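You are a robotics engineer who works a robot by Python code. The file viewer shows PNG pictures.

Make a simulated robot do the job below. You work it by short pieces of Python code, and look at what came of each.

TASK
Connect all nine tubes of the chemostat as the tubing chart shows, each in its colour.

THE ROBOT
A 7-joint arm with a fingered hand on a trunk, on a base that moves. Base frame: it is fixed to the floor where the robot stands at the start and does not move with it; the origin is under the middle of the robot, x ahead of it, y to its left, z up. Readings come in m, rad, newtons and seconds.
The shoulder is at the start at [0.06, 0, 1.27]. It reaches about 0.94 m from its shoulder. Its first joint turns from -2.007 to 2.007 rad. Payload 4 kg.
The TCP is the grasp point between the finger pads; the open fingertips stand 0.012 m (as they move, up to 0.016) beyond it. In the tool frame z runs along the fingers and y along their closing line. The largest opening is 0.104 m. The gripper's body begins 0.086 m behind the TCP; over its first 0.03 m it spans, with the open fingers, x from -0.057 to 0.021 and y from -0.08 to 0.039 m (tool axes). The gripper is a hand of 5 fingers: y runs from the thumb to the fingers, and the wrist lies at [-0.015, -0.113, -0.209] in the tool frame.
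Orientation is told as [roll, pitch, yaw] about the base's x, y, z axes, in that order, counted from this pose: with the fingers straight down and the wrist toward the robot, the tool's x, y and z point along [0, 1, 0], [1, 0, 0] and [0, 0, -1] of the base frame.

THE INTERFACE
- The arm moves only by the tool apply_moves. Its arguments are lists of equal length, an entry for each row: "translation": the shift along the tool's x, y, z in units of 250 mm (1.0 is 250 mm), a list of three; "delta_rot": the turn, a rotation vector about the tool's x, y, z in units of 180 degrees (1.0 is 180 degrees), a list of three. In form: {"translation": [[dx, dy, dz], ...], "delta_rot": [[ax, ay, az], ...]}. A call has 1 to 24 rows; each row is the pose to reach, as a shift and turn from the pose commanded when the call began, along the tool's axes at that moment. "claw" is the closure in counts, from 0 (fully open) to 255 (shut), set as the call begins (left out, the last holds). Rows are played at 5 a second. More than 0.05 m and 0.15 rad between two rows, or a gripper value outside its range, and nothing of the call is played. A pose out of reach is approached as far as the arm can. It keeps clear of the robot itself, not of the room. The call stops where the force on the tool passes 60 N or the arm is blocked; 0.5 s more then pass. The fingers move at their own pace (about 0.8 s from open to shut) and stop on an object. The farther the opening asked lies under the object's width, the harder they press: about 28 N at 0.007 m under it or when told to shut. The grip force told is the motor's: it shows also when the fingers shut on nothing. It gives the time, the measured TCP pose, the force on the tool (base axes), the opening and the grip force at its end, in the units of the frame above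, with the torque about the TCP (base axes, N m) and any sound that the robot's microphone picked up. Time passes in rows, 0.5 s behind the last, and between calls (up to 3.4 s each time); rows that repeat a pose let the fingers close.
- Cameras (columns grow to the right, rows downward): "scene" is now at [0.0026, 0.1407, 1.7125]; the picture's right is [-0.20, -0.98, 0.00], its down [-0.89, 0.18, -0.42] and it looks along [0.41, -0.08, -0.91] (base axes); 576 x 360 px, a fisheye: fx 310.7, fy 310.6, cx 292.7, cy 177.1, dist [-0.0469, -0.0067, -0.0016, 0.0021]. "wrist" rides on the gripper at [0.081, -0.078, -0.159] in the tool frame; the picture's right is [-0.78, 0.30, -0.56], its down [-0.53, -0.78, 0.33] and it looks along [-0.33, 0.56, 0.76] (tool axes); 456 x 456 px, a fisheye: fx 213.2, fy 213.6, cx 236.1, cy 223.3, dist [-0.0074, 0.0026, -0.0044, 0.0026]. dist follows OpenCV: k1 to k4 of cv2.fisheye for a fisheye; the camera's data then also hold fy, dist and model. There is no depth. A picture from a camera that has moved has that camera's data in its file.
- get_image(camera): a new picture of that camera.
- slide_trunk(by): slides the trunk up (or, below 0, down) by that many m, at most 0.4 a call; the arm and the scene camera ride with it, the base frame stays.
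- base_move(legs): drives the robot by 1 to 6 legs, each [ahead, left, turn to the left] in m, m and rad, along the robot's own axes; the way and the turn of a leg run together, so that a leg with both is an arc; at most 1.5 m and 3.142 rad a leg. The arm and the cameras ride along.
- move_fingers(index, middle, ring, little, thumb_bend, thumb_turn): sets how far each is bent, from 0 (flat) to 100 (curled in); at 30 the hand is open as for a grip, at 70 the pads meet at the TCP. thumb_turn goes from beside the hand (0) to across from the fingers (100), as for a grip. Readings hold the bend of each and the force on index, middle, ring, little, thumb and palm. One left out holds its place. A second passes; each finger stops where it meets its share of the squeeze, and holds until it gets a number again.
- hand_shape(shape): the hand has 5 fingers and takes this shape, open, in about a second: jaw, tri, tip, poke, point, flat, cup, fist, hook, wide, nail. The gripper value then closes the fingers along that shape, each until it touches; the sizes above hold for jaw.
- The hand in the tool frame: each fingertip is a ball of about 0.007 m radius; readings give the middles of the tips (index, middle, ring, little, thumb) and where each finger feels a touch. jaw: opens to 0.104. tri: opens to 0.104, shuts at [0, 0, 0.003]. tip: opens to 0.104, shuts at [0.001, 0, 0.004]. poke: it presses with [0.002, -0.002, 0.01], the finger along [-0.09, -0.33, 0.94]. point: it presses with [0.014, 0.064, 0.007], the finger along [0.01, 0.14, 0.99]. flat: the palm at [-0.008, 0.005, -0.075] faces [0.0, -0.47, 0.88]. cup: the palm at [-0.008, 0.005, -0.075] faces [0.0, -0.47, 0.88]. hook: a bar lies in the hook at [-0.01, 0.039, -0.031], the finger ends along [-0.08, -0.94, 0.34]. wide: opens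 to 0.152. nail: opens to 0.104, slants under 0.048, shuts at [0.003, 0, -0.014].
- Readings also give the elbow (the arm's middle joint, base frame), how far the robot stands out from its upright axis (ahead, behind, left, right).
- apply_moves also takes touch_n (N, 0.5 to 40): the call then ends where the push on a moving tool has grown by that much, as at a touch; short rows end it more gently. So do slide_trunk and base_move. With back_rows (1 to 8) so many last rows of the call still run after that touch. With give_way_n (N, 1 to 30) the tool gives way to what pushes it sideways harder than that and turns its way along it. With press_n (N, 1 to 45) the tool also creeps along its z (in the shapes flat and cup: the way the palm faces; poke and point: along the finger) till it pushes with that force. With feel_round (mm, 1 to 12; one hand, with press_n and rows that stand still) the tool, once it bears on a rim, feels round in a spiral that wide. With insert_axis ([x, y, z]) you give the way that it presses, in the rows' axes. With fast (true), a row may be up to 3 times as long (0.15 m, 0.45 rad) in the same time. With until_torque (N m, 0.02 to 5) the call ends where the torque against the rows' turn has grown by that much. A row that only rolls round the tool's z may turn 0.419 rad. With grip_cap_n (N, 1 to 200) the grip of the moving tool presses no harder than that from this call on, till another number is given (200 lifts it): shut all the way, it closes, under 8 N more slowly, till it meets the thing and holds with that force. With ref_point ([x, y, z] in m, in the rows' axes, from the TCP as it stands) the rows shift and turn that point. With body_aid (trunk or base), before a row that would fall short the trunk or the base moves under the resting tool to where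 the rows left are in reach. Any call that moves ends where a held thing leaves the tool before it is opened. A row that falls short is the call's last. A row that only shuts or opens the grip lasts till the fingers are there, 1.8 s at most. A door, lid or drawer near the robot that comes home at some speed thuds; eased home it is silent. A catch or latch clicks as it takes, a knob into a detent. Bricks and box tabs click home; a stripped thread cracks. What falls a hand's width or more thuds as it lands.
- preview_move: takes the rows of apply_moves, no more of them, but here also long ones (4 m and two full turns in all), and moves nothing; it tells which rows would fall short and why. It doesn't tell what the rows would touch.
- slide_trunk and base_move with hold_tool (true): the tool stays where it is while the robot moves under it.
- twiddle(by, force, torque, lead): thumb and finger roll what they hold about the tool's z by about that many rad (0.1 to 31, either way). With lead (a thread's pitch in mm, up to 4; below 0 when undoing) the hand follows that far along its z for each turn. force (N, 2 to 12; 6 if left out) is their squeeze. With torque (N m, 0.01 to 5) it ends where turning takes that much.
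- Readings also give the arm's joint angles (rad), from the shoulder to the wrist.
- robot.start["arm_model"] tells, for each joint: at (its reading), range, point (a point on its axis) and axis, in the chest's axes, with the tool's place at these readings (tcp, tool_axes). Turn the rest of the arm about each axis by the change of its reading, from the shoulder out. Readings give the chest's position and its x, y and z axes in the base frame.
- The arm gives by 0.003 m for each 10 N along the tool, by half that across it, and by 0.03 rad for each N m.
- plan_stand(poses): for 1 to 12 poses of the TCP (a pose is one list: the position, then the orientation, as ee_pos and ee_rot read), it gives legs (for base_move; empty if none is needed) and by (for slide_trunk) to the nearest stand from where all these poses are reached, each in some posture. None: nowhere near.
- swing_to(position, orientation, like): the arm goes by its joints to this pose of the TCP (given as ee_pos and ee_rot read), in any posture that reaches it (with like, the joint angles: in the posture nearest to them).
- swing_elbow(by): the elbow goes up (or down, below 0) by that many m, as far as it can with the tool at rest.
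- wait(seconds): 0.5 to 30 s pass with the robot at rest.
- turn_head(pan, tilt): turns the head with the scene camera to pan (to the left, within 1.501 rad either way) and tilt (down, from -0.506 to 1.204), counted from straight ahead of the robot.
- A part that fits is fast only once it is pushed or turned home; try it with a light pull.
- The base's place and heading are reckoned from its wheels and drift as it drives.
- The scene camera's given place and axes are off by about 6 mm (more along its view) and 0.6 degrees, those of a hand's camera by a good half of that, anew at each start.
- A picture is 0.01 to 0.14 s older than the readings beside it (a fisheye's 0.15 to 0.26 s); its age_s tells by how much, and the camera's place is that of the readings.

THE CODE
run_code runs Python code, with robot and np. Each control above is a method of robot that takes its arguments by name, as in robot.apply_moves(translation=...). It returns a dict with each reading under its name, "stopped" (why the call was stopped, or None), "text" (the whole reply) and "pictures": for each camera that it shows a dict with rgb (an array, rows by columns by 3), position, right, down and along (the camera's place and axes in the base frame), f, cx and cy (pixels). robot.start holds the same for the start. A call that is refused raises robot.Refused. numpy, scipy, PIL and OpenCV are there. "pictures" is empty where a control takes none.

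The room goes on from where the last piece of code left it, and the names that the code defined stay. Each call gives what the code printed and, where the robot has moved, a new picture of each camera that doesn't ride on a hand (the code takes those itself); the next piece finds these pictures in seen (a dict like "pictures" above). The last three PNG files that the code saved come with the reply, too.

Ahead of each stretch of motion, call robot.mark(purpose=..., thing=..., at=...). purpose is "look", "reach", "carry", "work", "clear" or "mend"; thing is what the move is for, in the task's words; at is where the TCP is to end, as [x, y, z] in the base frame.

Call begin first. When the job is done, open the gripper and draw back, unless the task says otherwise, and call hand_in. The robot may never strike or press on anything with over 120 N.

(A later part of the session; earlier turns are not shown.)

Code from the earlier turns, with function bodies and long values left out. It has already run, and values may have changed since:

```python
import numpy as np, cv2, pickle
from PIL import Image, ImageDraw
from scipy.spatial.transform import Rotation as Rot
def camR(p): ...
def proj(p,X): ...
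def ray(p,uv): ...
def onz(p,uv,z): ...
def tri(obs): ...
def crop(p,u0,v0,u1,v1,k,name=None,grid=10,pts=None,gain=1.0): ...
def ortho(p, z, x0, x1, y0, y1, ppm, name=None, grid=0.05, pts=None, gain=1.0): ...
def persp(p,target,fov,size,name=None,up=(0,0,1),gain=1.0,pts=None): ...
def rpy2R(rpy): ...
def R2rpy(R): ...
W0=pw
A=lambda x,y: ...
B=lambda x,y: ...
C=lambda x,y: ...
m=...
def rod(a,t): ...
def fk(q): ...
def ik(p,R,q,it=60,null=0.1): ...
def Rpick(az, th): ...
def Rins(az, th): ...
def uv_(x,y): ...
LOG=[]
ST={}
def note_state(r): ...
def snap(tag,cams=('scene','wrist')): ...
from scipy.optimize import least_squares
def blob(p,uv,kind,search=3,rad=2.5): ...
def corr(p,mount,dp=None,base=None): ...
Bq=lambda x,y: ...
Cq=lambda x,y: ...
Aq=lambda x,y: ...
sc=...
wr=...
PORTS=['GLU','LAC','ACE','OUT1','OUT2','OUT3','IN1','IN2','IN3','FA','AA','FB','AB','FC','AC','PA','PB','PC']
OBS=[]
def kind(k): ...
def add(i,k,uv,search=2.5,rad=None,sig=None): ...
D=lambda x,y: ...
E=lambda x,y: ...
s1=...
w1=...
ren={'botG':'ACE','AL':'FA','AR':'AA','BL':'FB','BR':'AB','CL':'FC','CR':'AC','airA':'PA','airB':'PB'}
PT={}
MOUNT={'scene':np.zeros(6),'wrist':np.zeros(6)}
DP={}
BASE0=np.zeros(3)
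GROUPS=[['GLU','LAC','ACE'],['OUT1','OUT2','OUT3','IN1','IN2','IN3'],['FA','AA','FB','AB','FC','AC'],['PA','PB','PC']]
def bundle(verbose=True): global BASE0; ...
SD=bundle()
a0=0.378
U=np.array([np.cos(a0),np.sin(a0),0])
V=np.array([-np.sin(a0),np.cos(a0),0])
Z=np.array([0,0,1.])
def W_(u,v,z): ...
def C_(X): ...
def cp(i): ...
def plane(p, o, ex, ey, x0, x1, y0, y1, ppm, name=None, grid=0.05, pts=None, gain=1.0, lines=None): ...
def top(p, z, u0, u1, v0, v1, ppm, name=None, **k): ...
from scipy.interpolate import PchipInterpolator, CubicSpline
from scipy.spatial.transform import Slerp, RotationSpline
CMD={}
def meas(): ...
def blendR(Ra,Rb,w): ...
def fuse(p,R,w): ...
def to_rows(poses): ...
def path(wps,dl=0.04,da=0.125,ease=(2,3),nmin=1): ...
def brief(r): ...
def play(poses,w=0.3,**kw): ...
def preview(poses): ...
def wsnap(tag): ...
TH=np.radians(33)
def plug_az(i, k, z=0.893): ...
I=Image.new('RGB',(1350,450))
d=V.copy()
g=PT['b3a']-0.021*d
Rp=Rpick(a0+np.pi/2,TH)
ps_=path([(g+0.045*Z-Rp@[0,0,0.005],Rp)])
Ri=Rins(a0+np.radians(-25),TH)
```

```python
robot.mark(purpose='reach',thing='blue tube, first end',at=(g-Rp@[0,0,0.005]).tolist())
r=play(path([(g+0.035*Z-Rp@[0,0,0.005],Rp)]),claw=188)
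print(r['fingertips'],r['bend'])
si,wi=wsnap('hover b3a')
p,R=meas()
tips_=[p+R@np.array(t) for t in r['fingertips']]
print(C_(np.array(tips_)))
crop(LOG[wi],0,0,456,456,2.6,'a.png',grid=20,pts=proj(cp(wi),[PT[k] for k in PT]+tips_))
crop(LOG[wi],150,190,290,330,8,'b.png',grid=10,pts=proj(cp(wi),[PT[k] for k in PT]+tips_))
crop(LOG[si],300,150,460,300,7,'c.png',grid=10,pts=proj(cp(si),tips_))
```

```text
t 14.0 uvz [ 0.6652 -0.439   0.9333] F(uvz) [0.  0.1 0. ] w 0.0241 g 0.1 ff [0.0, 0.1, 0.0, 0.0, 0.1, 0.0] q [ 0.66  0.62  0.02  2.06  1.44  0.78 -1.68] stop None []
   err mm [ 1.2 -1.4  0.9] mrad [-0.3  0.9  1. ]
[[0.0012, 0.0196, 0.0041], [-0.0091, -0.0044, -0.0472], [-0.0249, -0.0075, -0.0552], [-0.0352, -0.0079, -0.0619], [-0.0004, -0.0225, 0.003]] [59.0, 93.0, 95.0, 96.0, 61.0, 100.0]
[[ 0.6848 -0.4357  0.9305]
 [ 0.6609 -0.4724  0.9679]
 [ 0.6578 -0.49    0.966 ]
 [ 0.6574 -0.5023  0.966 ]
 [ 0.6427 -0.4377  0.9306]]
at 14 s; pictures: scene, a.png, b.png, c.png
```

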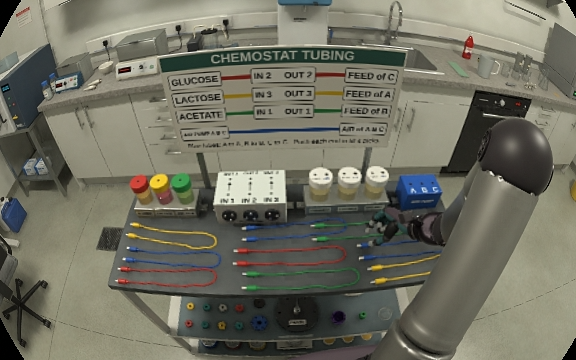

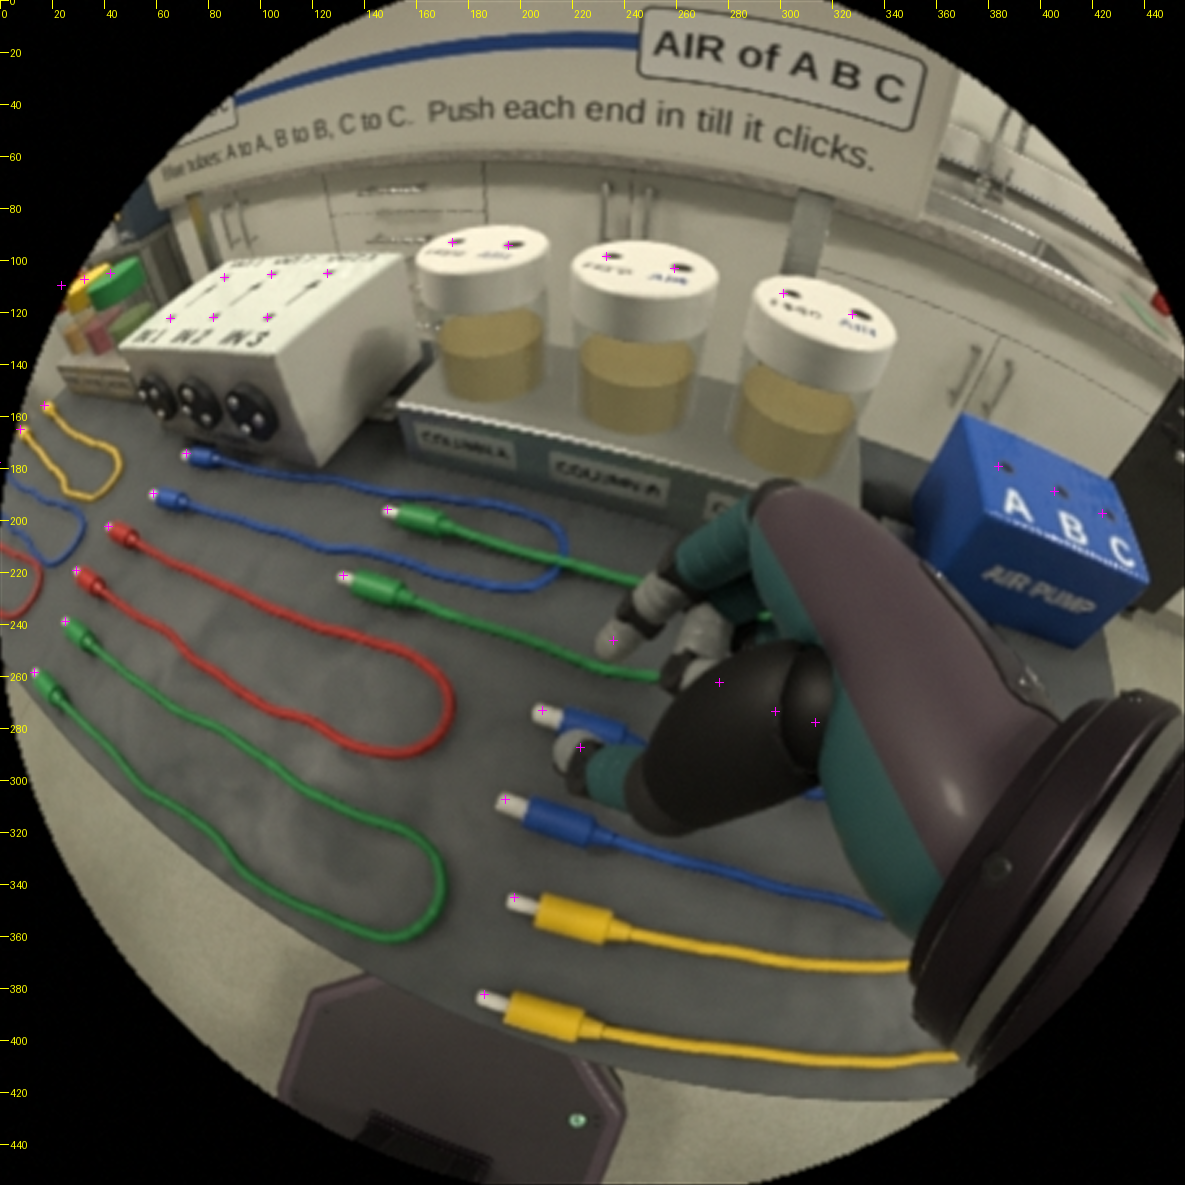

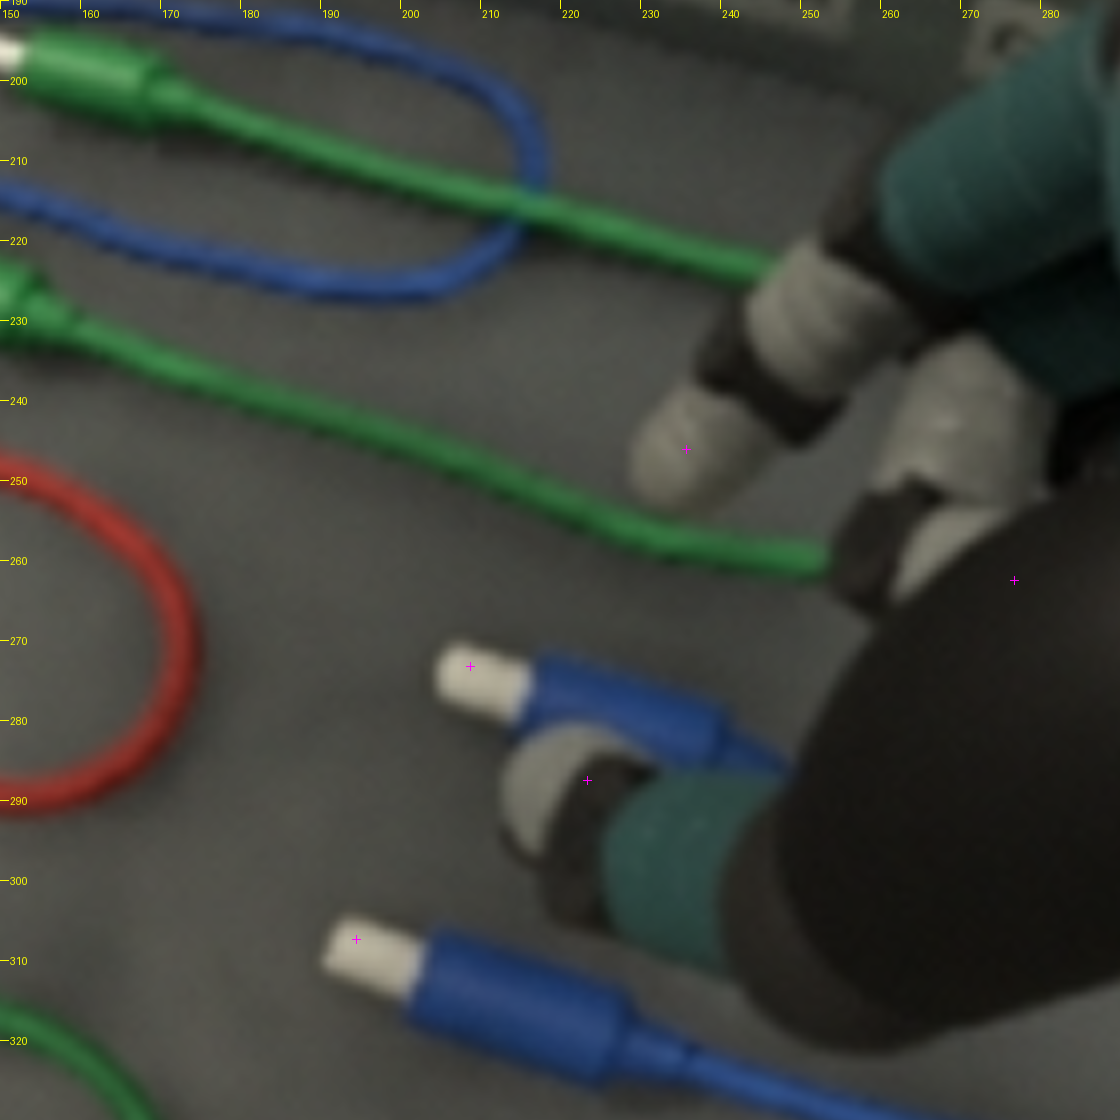

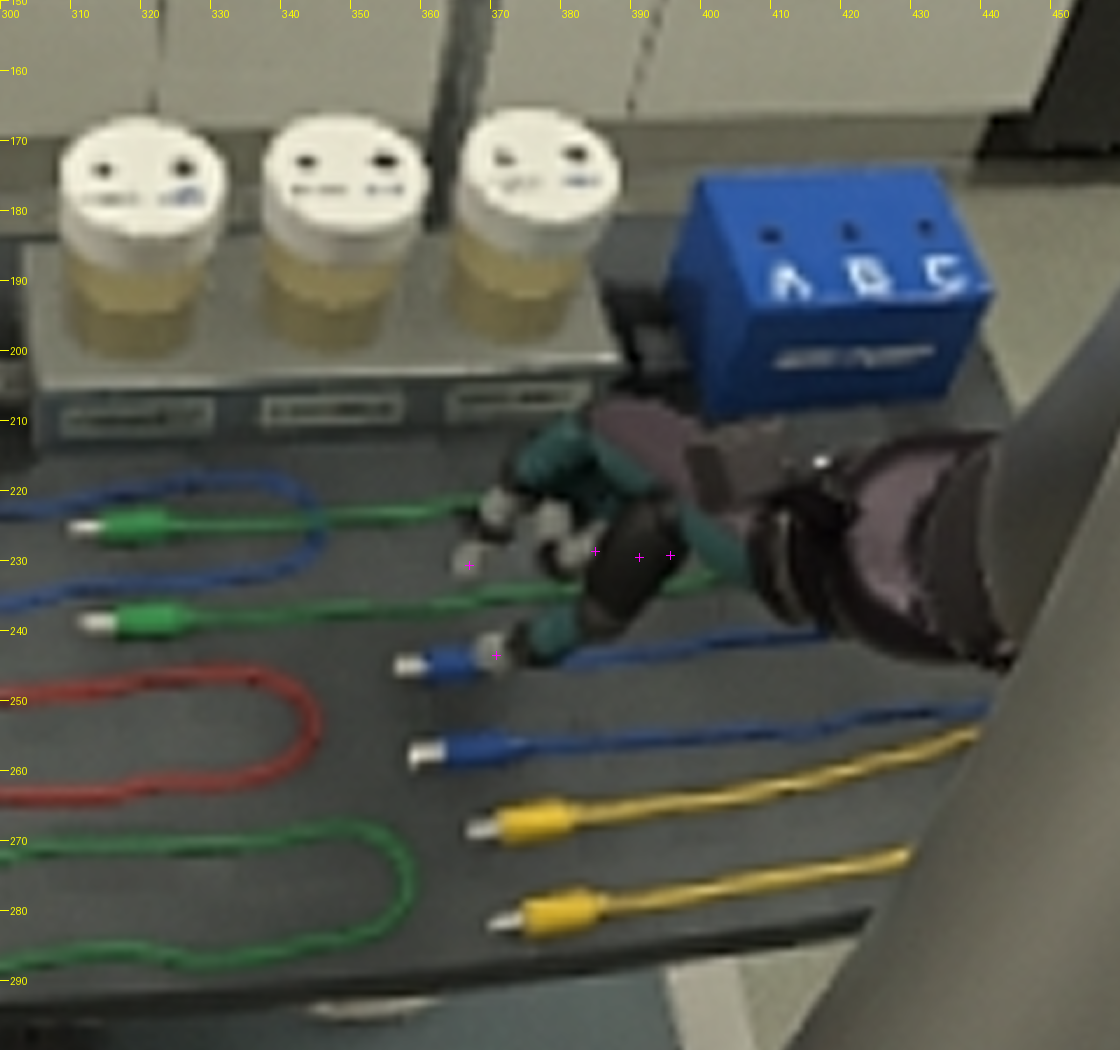

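```python
def auto(i,names,search=4,show=None):
    p=LOG[i]; q=cp(i); got=[]
    for k in names:
        uv=proj(q,PT[k])[0]; dist=np.linalg.norm(PT[k]-q['position'])
        if not(8<uv[0]<p['rgb'].shape[1]-8 and 8<uv[1]<p['rgb'].shape[0]-8): continue
        sz=(0.0048 if k[0] in 'AP' and k!='ACE' else 0.0038) if k in PORTS else 0.0068
        rad=max(1.8,sz*p['f']/dist+0.6)
        b=add(i,k,uv,search=search,rad=rad,sig=None if k in PORTS else max(0.35,rad*0.12))
        if b is not None: got.append((k,np.round(b[0]-uv,1).tolist(),int(b[1])))
    print(got)
auto(wi,['OUT2','OUT3','IN1','IN2','IN3','FA','AA','FB','AB','FC','AC','PA','PB','PC','g2a','g2b','b3a','b3b','y2a','y2b','b2b'])
auto(si,PORTS+['g2a','g2b','b3a','b3b','y2a','y2b','b2a','b2b','r2a','r2b','g1a','g1b','y1a','y1b','b1a','b1b','r1a','r1b'],search=2.5)
SD=bundle()
for k in sorted(PT): print(k,C_(PT[k]),np.round(SD[k]*1000,1))
print(proj(cp(wi),tips_)[[0,4]], proj(corr(LOG[wi],MOUNT['wrist']),tips_)[[0,4]])
```

```text
[('OUT2', [0.7, -0.5], 85), ('OUT3', [0.8, -0.4], 86), ('IN1', [0.3, -0.4], 78), ('IN2', [0.7, -0.5], 87), ('IN3', [0.5, -0.3], 111), ('FA', [1.7, -0.7], 120), ('AA', [1.9, -0.7], 165), ('FB', [2.4, -0.5], 146), ('AB', [2.7, 0.4], 171), ('FC', [3.1, -0.0], 165), ('AC', [3.3, 0.1], 170), ('PA', [2.9, 0.2], 89), ('PB', [2.7, 0.2], 81), ('PC', [2.8, 0.4], 74), ('g2a', [1.7, 0.5], 150), ('g2b', [1.3, 0.6], 119), ('b3a', [1.8, 1.7], 100), ('b3b', [2.5, 2.0], 95), ('y2a', [2.5, 2.3], 108), ('y2b', [3.0, 2.5], 116), ('b2b', [-0.1, -0.0], 134)]
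[('GLU', [0.2, -0.5], 68), ('LAC', [0.2, -0.4], 129), ('ACE', [0.2, -0.1], 62), ('OUT1', [0.4, -0.6], 135), ('OUT2', [0.3, -0.1], 151), ('OUT3', [0.3, -0.6], 131), ('IN1', [0.2, -0.3], 101), ('IN2', [0.3, -0.3], 145), ('IN3', [0.3, -0.3], 101), ('FA', [0.3, -0.3], 158), ('AA', [0.4, -0.1], 186), ('FB', [0.3, -0.4], 168), ('AB', [0.3, -0.3], 213), ('FC', [0.4, -0.0], 120), ('AC', [0.3, -0.4], 165), ('PA', [0.3, -0.1], 78), ('PB', [0.1, -0.1], 67), ('PC', [0.1, -0.1], 69), ('g2a', [0.4, -0.5], 140), ('g2b', [0.6, -0.4], 108), ('b3a', [0.2, -0.3], 126), ('b3b', [0.2, -0.2], 135), ('y2a', [0.4, -0.2], 105), ('y2b', [0.2, -0.1], 108), ('b2a', [0.4, -0.1], 147), ('b2b', [0.4, -0.3], 141), ('r2a', [0.3, -0.1], 114), ('r2b', [0.0, -0.1], 120), ('g1a', [0.3, -0.3], 138), ('g1b', [0.4, -0.3], 141), ('y1a', [0.3, -0.2], 109), ('y1b', [0.2, -0.3], 184), ('b1a', [0.2, -0.4], 152), ('b1b', [0.2, -0.3], 164), ('r1a', [0.1, -0.2], 157), ('r1b', [0.1, -0.4], 143)]
cost 66.2422359316465 673
scene [0.0021 0.0025 0.0027 0.0023 0.0157 0.0069] [0.0022 0.0018 0.0028 0.0019 0.0024 0.0021]
wrist [ 0.0014  0.0009  0.0105  0.0018  0.0016 -0.0011] [0.0017 0.0019 0.0019 0.0022 0.0019 0.0022]
base [-0.0011  0.0015  0.0012]
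1 scene stand 35 rms 0.16 [ 0.7 -0.2 -0.8 -0.2 -0.1 -1. ] []
2 wrist stand 26 rms 0.09 [ 1.  -1.5  0.2 -1.2 -2.1 -1. ] []
3 scene low 33 rms 0.14 [-0.3 -0.   1.5  0.6 -1.2  0.4] []
4 wrist low 19 rms 0.08 [-0.3  1.   0.3  1.8  0.8  0.8] []
5 scene tip 33 rms 0.12 [-0.2  0.1 -0.3 -0.1  0.6  0.3] []
6 wrist tip 19 rms 0.07 [-1.2 -0.5 -0.4 -0.8  1.4 -0.1] []
7 scene start 34 rms 0.14 [-0.1 -0.2 -0.3 -0.2  0.2 -0.4] []
8 wrist start 25 rms 0.09 [ 0.1  0.2  0.3 -0.4 -1.1  0.7] []
9 scene hover b3a 36 rms 0.11 [-0.3  0.2 -0.3 -0.2  0.6  0.5] []
10 wrist hover b3a 21 rms 0.17 [ 0.6  0.9 -0.4  0.3  0.5  0.2] []
AA [ 0.8297 -0.3376  1.0032] [2.7 1.6 1.5]
AB [ 0.8298 -0.4195  1.0028] [2.8 1.7 1.6]
AC [ 0.8297 -0.5015  1.0031] [2.9 1.8 1.6]
ACE [0.8281 0.0746 1.0027] [2.6 2.3 1.8]
FA [ 0.8297 -0.3057  1.0032] [2.7 1.6 1.5]
FB [ 0.8298 -0.3874  1.0032] [2.7 1.6 1.5]
FC [ 0.8294 -0.4695  1.0033] [2.9 1.7 1.6]
GLU [0.8283 0.2139 1.0026] [2.7 2.7 1.9]
IN1 [ 0.7978 -0.0645  0.969 ] [2.5 1.8 1.6]
IN2 [ 0.7976 -0.1242  0.9691] [2.5 1.7 1.6]
IN3 [ 0.7973 -0.1838  0.9691] [2.5 1.7 1.6]
LAC [0.8291 0.1441 1.0027] [2.7 2.5 1.9]
OUT1 [ 0.8577 -0.0647  0.9691] [2.6 2.  1.6]
OUT2 [ 0.8574 -0.1244  0.969 ] [2.7 1.8 1.6]
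OUT3 [ 0.8572 -0.1841  0.9691] [2.7 1.7 1.6]
PA [ 0.8255 -0.6036  0.9547] [3.2 2.  1.9]
PB [ 0.8254 -0.6437  0.9547] [3.3 2.1 1.9]
PC [ 0.8257 -0.6838  0.9546] [3.3 2.2 1.9]
b1a [0.6659 0.2484 0.8894] [2.6 2.7 1.8]
b1b [0.627  0.2514 0.8894] [2.6 2.6 1.8]
b2a [ 0.741  -0.1028  0.8891] [2.5 1.8 1.8]
b2b [ 0.7014 -0.1045  0.8895] [2.4 1.8 1.8]
b3a [ 0.6641 -0.4172  0.8895] [2.6 1.7 1.8]
b3b [ 0.6241 -0.4166  0.8894] [2.5 1.7 1.8]
g1a [ 0.5934 -0.109   0.8892] [2.3 1.7 1.8]
g1b [ 0.5535 -0.1088  0.8894] [2.3 1.7 1.8]
g2a [ 0.7404 -0.2968  0.8892] [2.6 1.6 1.8]
g2b [ 0.6943 -0.2971  0.8895] [2.5 1.6 1.8]
r1a [0.5936 0.2606 0.8893] [2.6 2.6 1.8]
r1b [0.5536 0.2593 0.8893] [2.6 2.6 1.8]
r2a [ 0.6652 -0.0825  0.8893] [2.4 1.8 1.8]
r2b [ 0.6255 -0.0825  0.8894] [2.4 1.8 1.8]
y1a [0.7555 0.2601 0.8892] [2.7 2.8 1.8]
y1b [0.7149 0.2659 0.8893] [2.6 2.8 1.8]
y2a [ 0.589  -0.4331  0.8895] [2.5 1.7 1.8]
y2b [ 0.549  -0.4349  0.8892] [2.5 1.7 1.8]
[[235.4821 244.6566]
 [222.6404 287.1207]] [[235.1218 243.8801]
 [222.3038 286.0952]]
at 14 s; pictures: none, as the robot has not moved
```

```python
open('/workdir/runs/start0/ba2.py','w').write('''
def nominal():
    Rs=[(rpy2R(p['st']['ee_rot']).T@camR(p)) for p in LOG if p['cam']=='wrist']
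    ts=np.array([(np.array(p['position'])-p['st']['ee_pos'])@rpy2R(p['st']['ee_rot']) for p in LOG if p['cam']=='wrist'])
    n=len(ts); t0=np.array([0.081,-0.078,-0.159])
    t=t0+np.clip((ts.mean(0)-t0)*n/(n+10),-0.0005,0.0005)
    return t,Rot.from_matrix(Rs).mean().as_matrix()
NOM=list(nominal())
def toolcam(p=None,mount=None):
    q=dict(p or W0); m=MOUNT['wrist'] if mount is None else mount
    q['position']=NOM[0]+NOM[1]@m[:3]; q['right'],q['down'],q['along']=(NOM[1]@Rot.from_rotvec(m[3:]).as_matrix()).T
    return q
def toolpose(i,dp=None):
    p=LOG[i]; R2=camR(p)@NOM[1].T; p2=np.array(p['position'])-R2@NOM[0]
    p1=np.array(p['st']['ee_pos']); R1=rpy2R(p['st']['ee_rot'])
    P=(p1+p2)/2; R=blendR(R1,R2,0.5)
    if dp is None: dp=DP.get(i,np.zeros(6))
    return P+dp[:3],Rot.from_rotvec(dp[3:]).as_matrix()@R
def cam_of(i,ms,mw,dp,base):
    p=LOG[i]; b=base if p['tag'] in('start','head') else None
    if p['cam']=='scene': return corr(p,ms,dp,b)
    P,R=toolpose(i,dp); q=dict(p); q['position']=P+R@NOM[0]; q['right'],q['down'],q['along']=(R@NOM[1]).T
    return corr(q,mw,None,b)
def cp(i): return cam_of(i,MOUNT['scene'],MOUNT['wrist'],DP.get(i,np.zeros(6)),BASE0)
TOBS=[]; ZOBS=[]
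def bundle(verbose=True,last=4):
    global BASE0
    NOM[0],NOM[1]=nominal()
    names=sorted(set(o[1] for o in OBS)); ims=sorted(set(o[0] for o in OBS))
    ni={k:j for j,k in enumerate(names)}
    x0=np.r_[MOUNT['scene'],MOUNT['wrist'],BASE0,np.concatenate([DP.get(i,np.zeros(6)) for i in ims]),np.concatenate([PT[k] for k in names])]
    byim={i:[o for o in OBS if o[0]==i] for i in ims}
    oP=15+6*len(ims)
    groups=GROUPS+[[k for k in names if k not in PORTS and len(k)==3 and k[0] in 'rgby']]
    cache={}
    def f(x,ret=False):
        P=x[oP:].reshape(-1,3); res=[]; det=[]
        for j,i in enumerate(ims):
            p=LOG[i]; dp=x[15+6*j:21+6*j]; ob=byim[i]; PP=P[[ni[o[1]] for o in ob]]
            key=(i,dp.tobytes(),PP.tobytes(),x[:15].tobytes())
            if key not in cache:
                q=cam_of(i,x[0:6],x[6:12],dp,x[12:15])
                e=proj(q,PP)-np.array([o[2] for o in ob]); z=(e/np.array([o[3] for o in ob])[:,None]).ravel()
                cache[key]=(e,np.sign(z)*np.sqrt(8*(np.sqrt(1+z*z/4)-1)))
            e,z=cache[key]; det.append(e); res.append(z)
            res.append(dp/([0.0006]*3+[0.0015]*3 if p['cam']=='wrist' else [0.0007]*3+[0.001]*3))
        res.append(x[0:6]/[0.005,0.005,0.012,0.008,0.008,0.008]); res.append(x[6:12]/[0.003,0.003,0.007,0.005,0.005,0.005]); res.append(x[12:15]/[0.02,0.02,0.03])
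        for g in groups:
            z=P[[ni[k] for k in g if k in ni],2]; res.append((z-z.mean())/0.0005)
        tc=toolcam(mount=x[6:12])
        for X,uv,sg in TOBS: res.append((proj(tc,X)[0]-uv)/sg)
        for k,X,sg in ZOBS: res.append((P[ni[k]]-X)/sg)
        if ret: return det
        return np.concatenate(res)
    s=least_squares(f,x0,x_scale=0.001,max_nfev=15)
    x=s.x; MOUNT['scene']=x[0:6]; MOUNT['wrist']=x[6:12]; BASE0=x[12:15]
    for j,i in enumerate(ims): DP[i]=x[15+6*j:21+6*j]
    for k in names: PT[k]=x[oP+3*ni[k]:oP+3*ni[k]+3]
    cov=np.linalg.inv(s.jac.T@s.jac); sd=np.sqrt(np.diag(cov))
    if verbose:
        print('cost',round(s.cost,1),len(s.fun)); print('scene',x[0:6]); print('wrist',x[6:12],sd[6:12])
        for i,e in list(zip(ims,f(x,True)))[-last:]:
            print(i,LOG[i]['cam'],LOG[i]['tag'],len(e),'rms %.2f'%np.sqrt((e**2).mean()),np.round(DP[i]*1000,1),[(o[1],np.round(ee,1).tolist()) for o,ee in zip(byim[i],e) if np.abs(ee).max()>1.0])
        print('tool obs',[np.round(proj(toolcam(),X)[0]-uv,1).tolist() for X,uv,sg in TOBS])
    return {k:sd[oP+3*ni[k]:oP+3*ni[k]+3] for k in names}
''')
exec(open('/workdir/runs/start0/ba2.py').read())
print(NOM)
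ft=np.array(ST['fingertips'])
def circ(q,X,rad,n=24):
    d=np.array(X)-q['position']; d/=np.linalg.norm(d); a=np.cross(d,[0.3,0.2,1]); a/=np.linalg.norm(a); b=np.cross(d,a)
    t=np.linspace(0,2*np.pi,n,endpoint=False)
    return proj(q,np.array(X)+rad*(np.cos(t)[:,None]*a+np.sin(t)[:,None]*b))
tc=toolcam()
print(proj(tc,ft[[0,4]]))
crop(LOG[wi],200,230,260,310,14,'a.png',grid=5,pts=np.vstack([circ(tc,ft[0],0.007),circ(tc,ft[4],0.008)]),gain=1.8)
f4=np.array(LOG[4]['st']['fingertips'])
crop(LOG[2],180,190,280,350,7,'b.png',grid=5,pts=np.vstack([circ(tc,f4[j],0.007) for j in (0,1,2)]+[circ(tc,f4[4],0.008)]),gain=1.5)
```

```text
[array([ 0.0811, -0.0784, -0.1586]), array([[-0.7763, -0.5346, -0.334 ],
       [ 0.2958, -0.7768,  0.5559],
       [-0.5567,  0.3327,  0.7612]])]
[[234.7505 245.3559]
 [221.8048 287.7996]]
at 14 s; pictures: a.png, b.png
```

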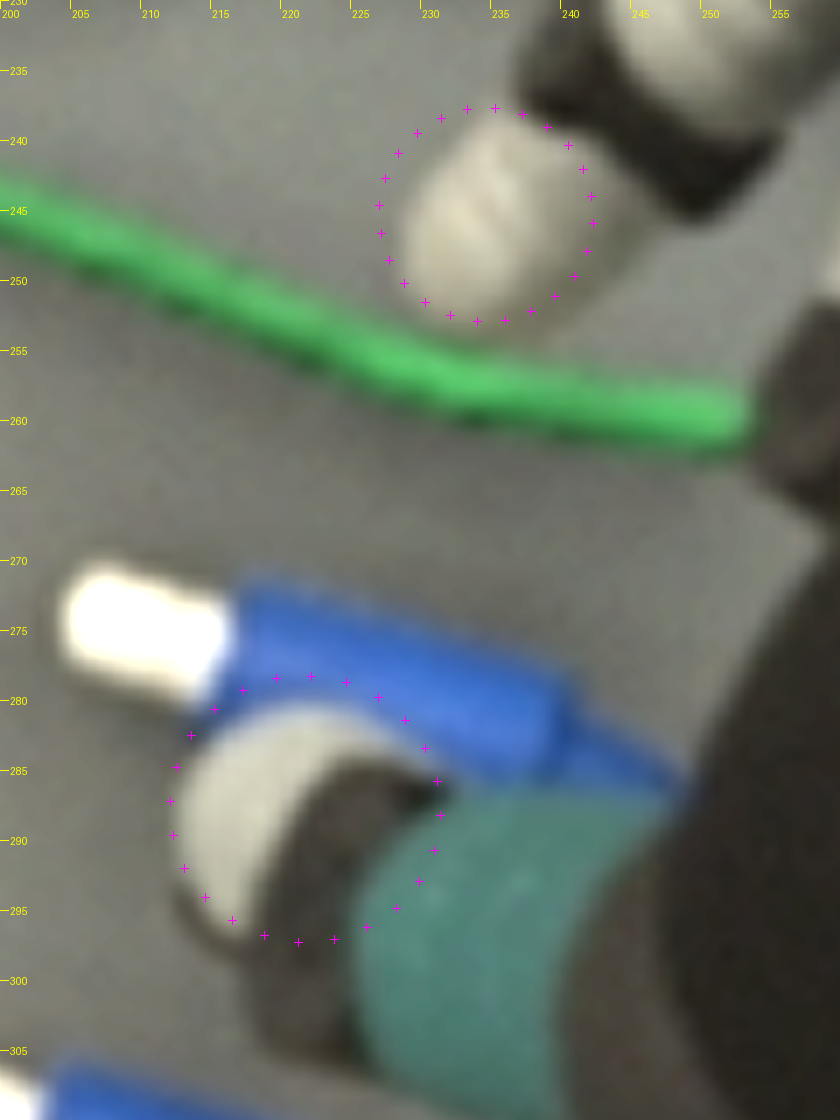

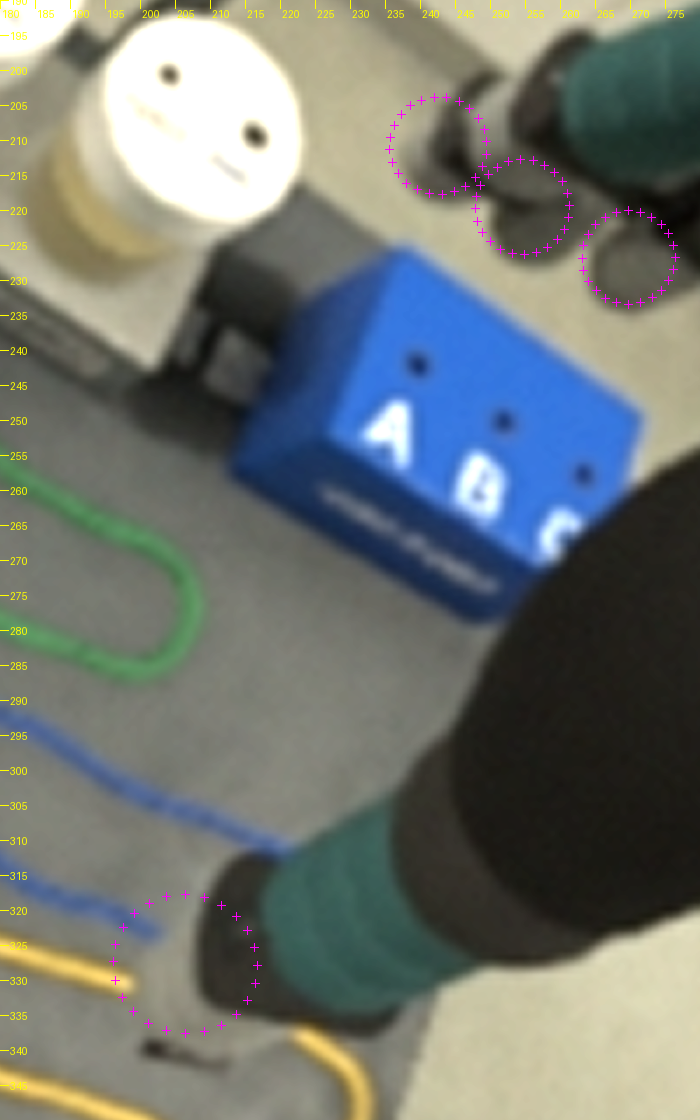

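```python
TOBS[:]=[(ft[0],np.array([236.0,246.5]),0.7),(ft[4],np.array([222.3,289.6]),0.9)]
for j,o in ((1,(0.6,0.8)),(2,(0.5,0.8)),(4,(1.5,1.5))): TOBS.append((f4[j],proj(tc,f4[j])[0]+o,0.9))
SD=bundle(last=10)
for k in ['b3a','b3b','PC','AC','OUT1','GLU']: print(k,C_(PT[k]),np.round(SD[k]*1000,1))
print(C_(toolpose(wi)[0]),C_(CMD['p']))
top(cp(wi),PT['b3a'][2],0.60,0.69,-0.48,-0.39,10000,'a.png',grid=0.01,pts=[PT['b3a'],PT['b3b']])
```

```text
cost 59.0 683
scene [0.0019 0.0019 0.0034 0.0027 0.015  0.0073]
wrist [ 0.0006 -0.      0.0113  0.0019  0.0016 -0.0008] [0.0004 0.0006 0.001  0.0021 0.0018 0.0021]
1 scene stand 35 rms 0.16 [ 0.7 -0.2 -0.8 -0.3 -0.  -1.1] []
2 wrist stand 26 rms 0.09 [ 0.7 -1.2  0.4 -0.4 -1.2 -0.5] []
3 scene low 33 rms 0.14 [-0.4 -0.1  1.5  0.6 -1.2  0.4] []
4 wrist low 19 rms 0.08 [-0.5  0.7  0.1  1.4  0.9  0.3] []
5 scene tip 33 rms 0.12 [-0.2  0.1 -0.3 -0.2  0.6  0.2] []
6 wrist tip 19 rms 0.07 [-0.3  0.1 -0.1 -0.3  0.   0.2] []
7 scene start 34 rms 0.14 [ 0.1 -0.1 -0.2 -0.1 -0.1 -0.3] []
8 wrist start 25 rms 0.08 [-0.1  0.1  0.1 -0.3  0.2  0.5] []
9 scene hover b3a 36 rms 0.11 [-0.3  0.2 -0.3 -0.3  0.6  0.5] []
10 wrist hover b3a 21 rms 0.17 [ 0.3  0.4 -0.4 -0.4  0.1 -0.1] []
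tool obs [[-0.4, 0.0], [0.4, -0.4], [0.2, 0.1], [0.3, 0.1], [-0.5, 0.1]]
b3a [ 0.6653 -0.4164  0.8893] [0.9 0.6 1.5]
b3b [ 0.6253 -0.4158  0.8892] [0.8 0.6 1.5]
PC [ 0.8267 -0.6828  0.9545] [1.7 1.1 1.6]
AC [ 0.8307 -0.5008  1.003 ] [1.2 0.6 1.2]
OUT1 [ 0.859  -0.0639  0.969 ] [1.5 1.4 1.3]
GLU [0.8297 0.2149 1.0026] [2.  2.3 1.6]
[ 0.6649 -0.4388  0.9328] [ 0.6644 -0.4381  0.9326]
at 14 s; pictures: a.png
```

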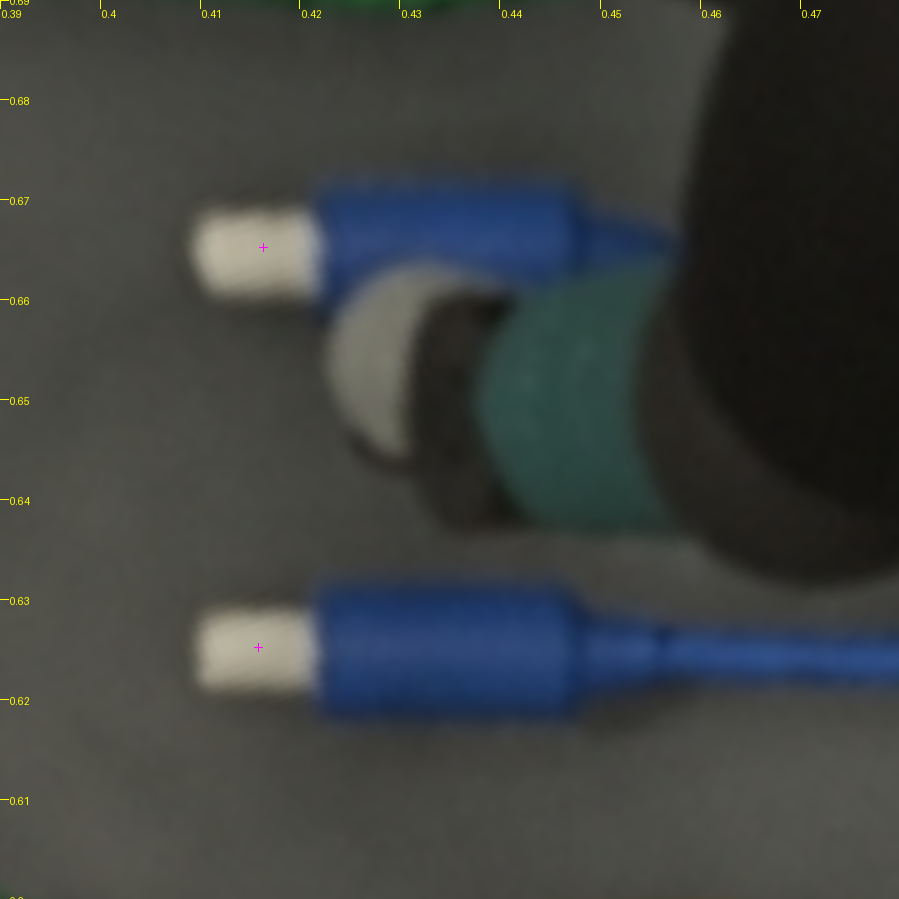

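```python
G=np.array([0.0004,-0.0006,0.0036])
p_,R_=toolpose(wi); fuse(p_,R_,0.6)
g=PT['b3a']-0.0205*V
def at(g,R,h=0): return (g+h*Z-R@G,R)
hs=[0.034,0.025,0.017,0.011,0.008,0.006,0.005,0.004,0.003,0.002,0.001,0.0,-0.001,-0.002]
r=play([at(g,Rp,h) for h in hs],touch_n=2.0)
p,R=meas(); print('pinch centre',C_(p+R@G),r['fingertips'],r['torque'])
```

```text
t 17.7 uvz [ 0.6649 -0.4387  0.8932] F(uvz) [-0.4 -0.   0.3] w 0.0258 g 0.0 ff [0.0, 0.0, 0.0, 0.0, 0.6, 0.0] q [ 0.66  0.74  0.02  2.04  1.54  0.77 -1.83] stop stopped in row 14: the force on the tool changed by as much as was asked; the commanded pose now lies on the row's line, as far along as the tool got ['touch: [-, -, -, -, [-0.0061, -0.0234, 0.0105]]', "stopped in row 14: the force on the tool changed by as much as was asked; the commanded pose now lies on the row's line, as far along as the tool got"]
pinch centre [ 0.6643 -0.4364  0.8904] [[0.0012, 0.0196, 0.0041], [-0.0091, -0.0044, -0.0472], [-0.0249, -0.0075, -0.0552], [-0.0352, -0.0079, -0.0619], [-0.0004, -0.0225, 0.003]] [-0.03, 0.02, 0.0]
at 18 s; pictures: scene
```

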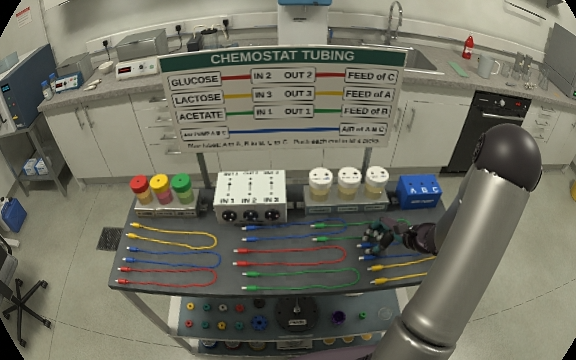

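```python
si,wi=wsnap('down b3a')
r=play([(CMD['p'],CMD['R'])]*2,claw=255)
print(r['fingertips'],r['bend'])
si2,wi2=wsnap('closed b3a')
I=Image.new('RGB',(1400,700))
I.paste(crop(LOG[wi],180,220,280,320,7,gain=1.5),(0,0)); I.paste(crop(LOG[wi2],180,220,280,320,7,gain=1.5),(700,0)); I.save('a.png')
crop(LOG[si2],340,210,420,280,12,'b.png',gain=1.4)
```

```text
t 19.5 uvz [ 0.6648 -0.4387  0.8937] F(uvz) [-1.   1.3  1.7] w 0.0036 g 27.5 ff [24.9, 0.0, 0.0, 0.1, 26.9, 0.0] q [ 0.66  0.74  0.02  2.04  1.54  0.77 -1.83] stop None ['mean force: [-0.25, 0.14, 1.74]', 'touch: [[0.0007, 0.0038, 0.005], -, -, -, [-0.0004, -0.0077, 0.0039]]']
   err mm [-0.1 -0.1  0.5] mrad [ 2.2 -0.2 -1. ]
[[0.001, 0.0087, 0.0041], [-0.0089, -0.003, -0.054], [-0.024, -0.0066, -0.0629], [-0.0355, -0.0068, -0.0677], [-0.0004, -0.0125, 0.0013]] [69.0, 98.0, 100.0, 100.0, 66.0, 100.0]
at 19 s; pictures: scene, a.png, b.png
```

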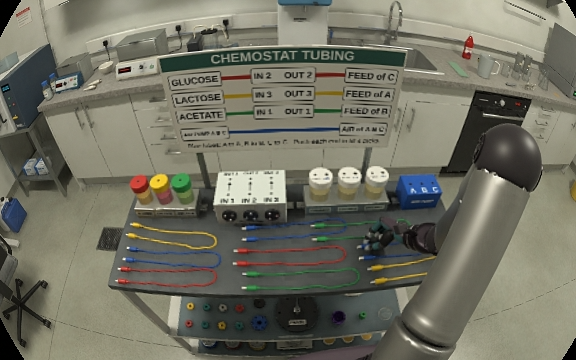

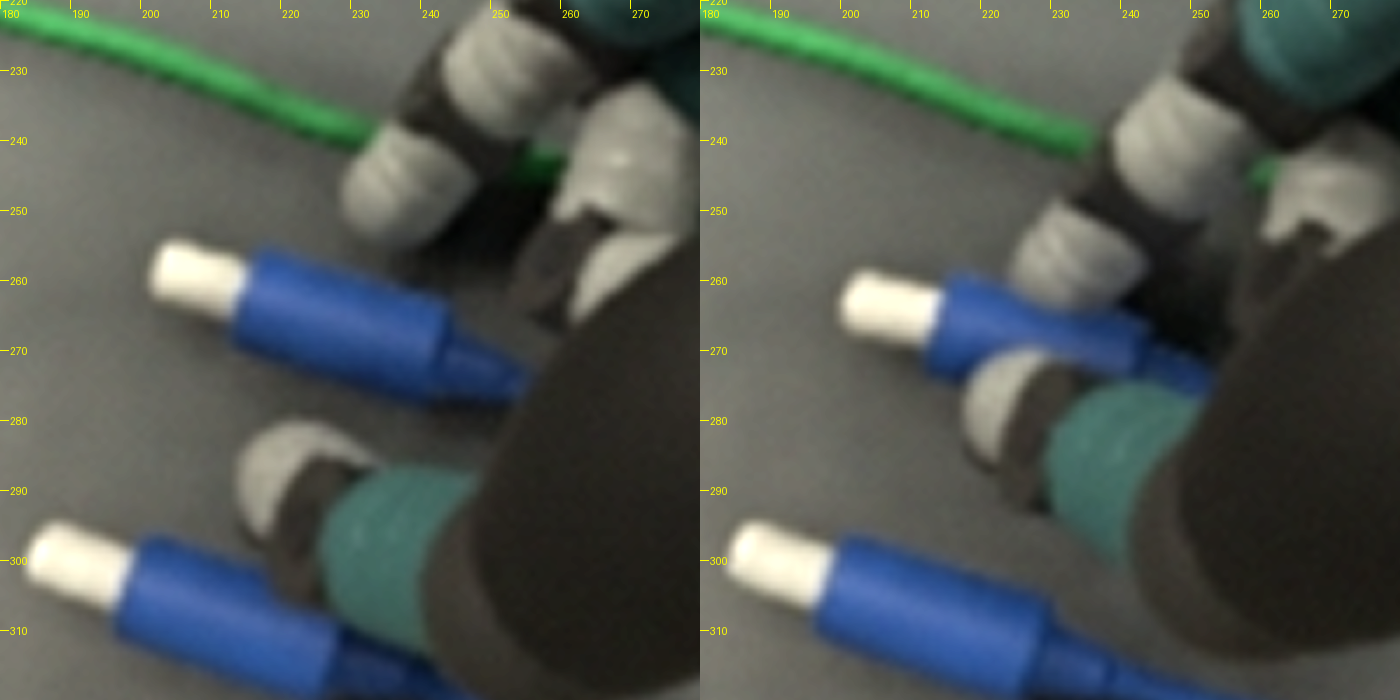

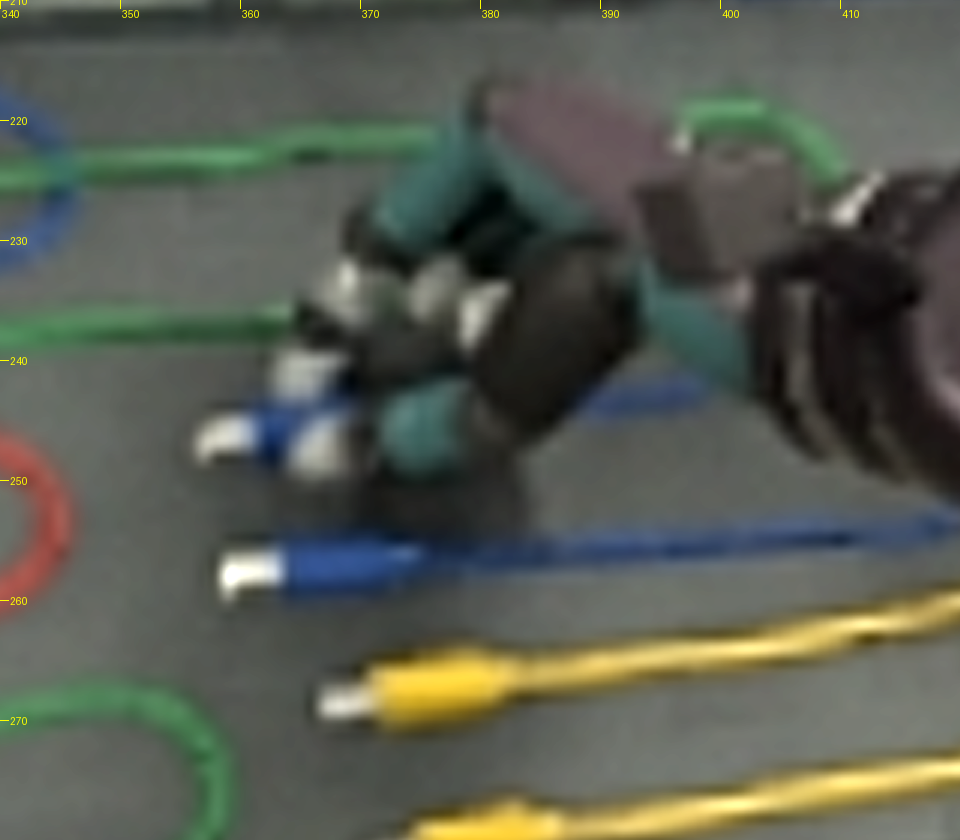

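```python
robot.mark(purpose='carry',thing='blue tube end to AIR PUMP C',at=(PT['PC']+0.017*Z).tolist())
r=play(path([(CMD['p']+0.03*Z,CMD['R'])],dl=0.015,ease=(1,1)))
print(r['fingertips'],r['bend'])
si3,wi3=wsnap('lift b3a')
I=Image.new('RGB',(1400,700))
I.paste(crop(LOG[wi2],180,220,280,320,7,gain=1.5),(0,0)); I.paste(crop(LOG[wi3],180,220,280,320,7,gain=1.5),(700,0)); I.save('a.png')
crop(LOG[si3],340,200,420,280,12,'b.png',gain=1.4)
```

```text
t 20.8 uvz [ 0.6655 -0.4391  0.9221] F(uvz) [-0.5  0.4 -0.2] w 0.0033 g 28.0 ff [23.1, 0.0, 0.1, 0.0, 24.9, 0.1] q [ 0.65  0.66  0.01  2.06  1.47  0.78 -1.73] stop None ['touch: [[0.0006, 0.0045, 0.0049], -, -, -, [-0.0031, -0.0073, 0.0038]]']
   err mm [ 0.6 -0.4 -1.2] mrad [-1.2 -1.2  0.3]
[[0.0008, 0.0069, 0.0036], [-0.0093, -0.0023, -0.0588], [-0.0246, -0.0055, -0.0655], [-0.0367, -0.0056, -0.0701], [-0.0024, -0.0112, 0.0018]] [69.0, 100.0, 100.0, 100.0, 66.0, 100.0]
at 21 s; pictures: scene, a.png, b.png
```

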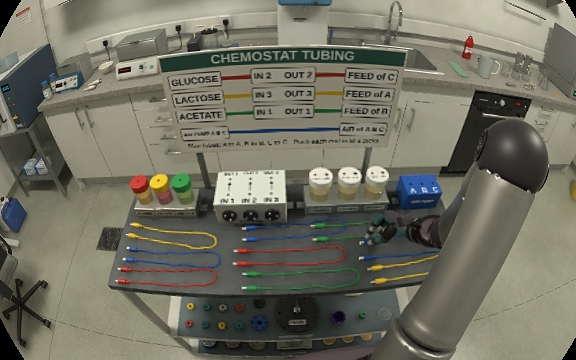

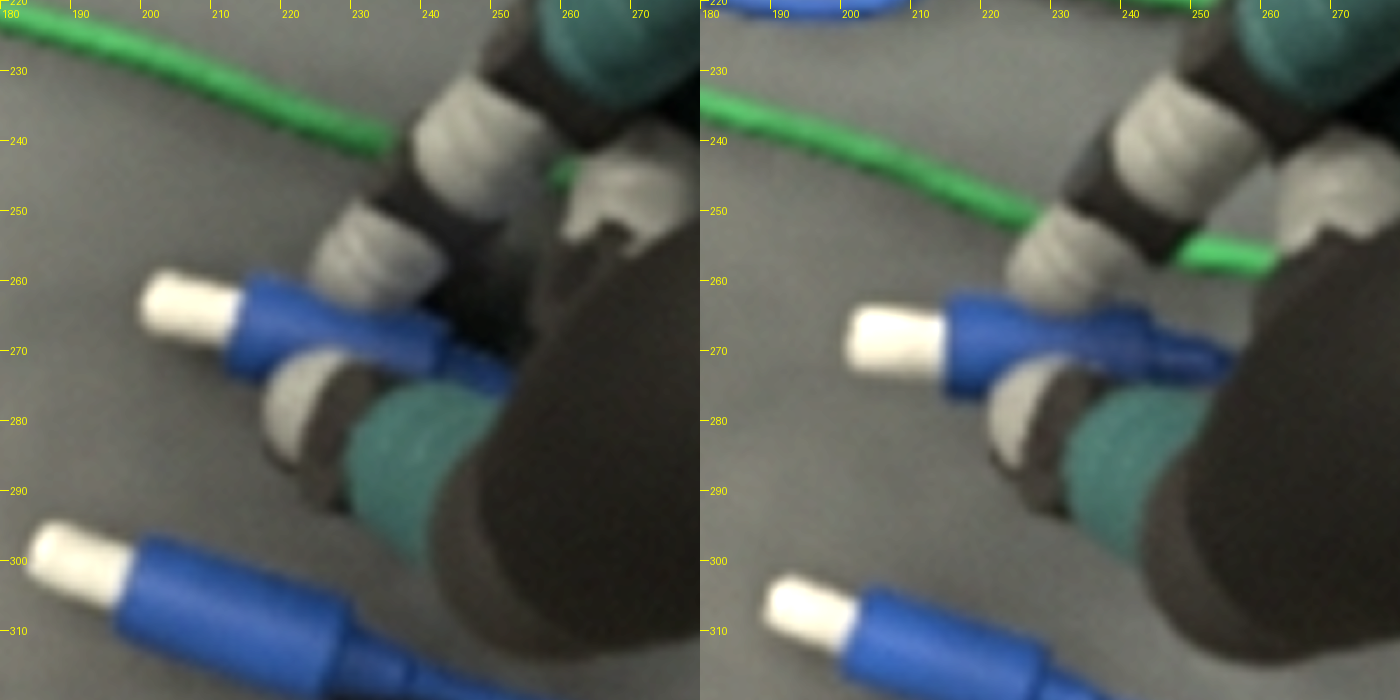

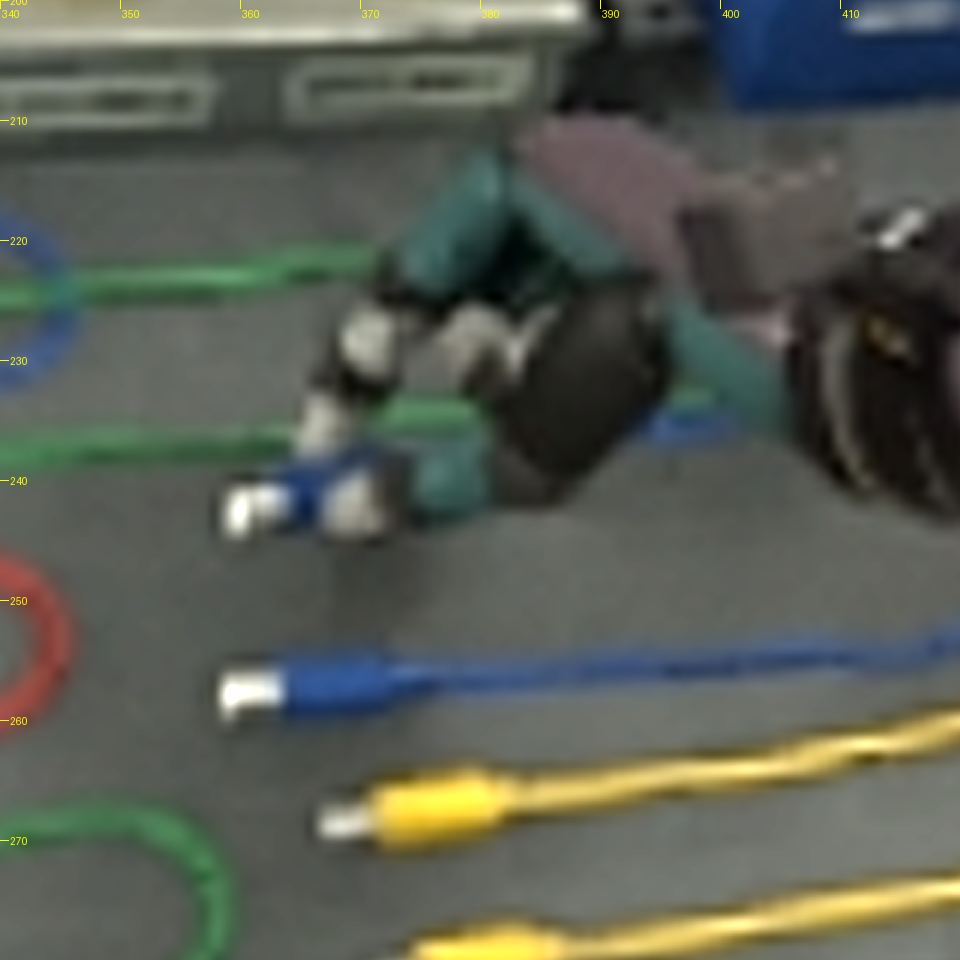

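```python
r=note_state(robot.wait(seconds=0.5)); brief(r); print(r['fingertips'],r['bend'])
si4,wi4=wsnap('held b3a')
tc=toolcam()
I=Image.new('RGB',(1400,700))
for j,i in enumerate((wi3,wi4)):
    ft=np.array(LOG[i]['st']['fingertips'])
    I.paste(crop(LOG[i],195,235,265,305,10,gain=1.5,pts=np.vstack([circ(tc,ft[0],0.007),circ(tc,ft[4],0.008),proj(tc,ft[[0,4]])])),(700*j,0))
I.save('a.png')
print(proj(tc,(ft[0]+ft[4])/2))
```

```text
t 21.4 uvz [ 0.666  -0.4377  0.9221] F(uvz) [ 0.2 -0.9  0.1] w 0.0033 g 27.8 ff [23.8, 0.1, 0.0, 0.0, 24.8, 0.0] q [ 0.65  0.65  0.02  2.06  1.47  0.78 -1.72] stop None ['mean force: [0.11, -0.09, -0.04]', 'touch: [[0.0, 0.0038, 0.0044], -, -, -, [-0.002, -0.0072, 0.0042]]']
[[0.0016, 0.0067, 0.0038], [-0.0093, -0.0023, -0.0588], [-0.025, -0.004, -0.0667], [-0.0367, -0.0056, -0.0701], [-0.0018, -0.0108, 0.002]] [69.0, 100.0, 100.0, 100.0, 66.0, 100.0]
[[230.1014 267.6829]]
at 21 s; pictures: scene, a.png
```

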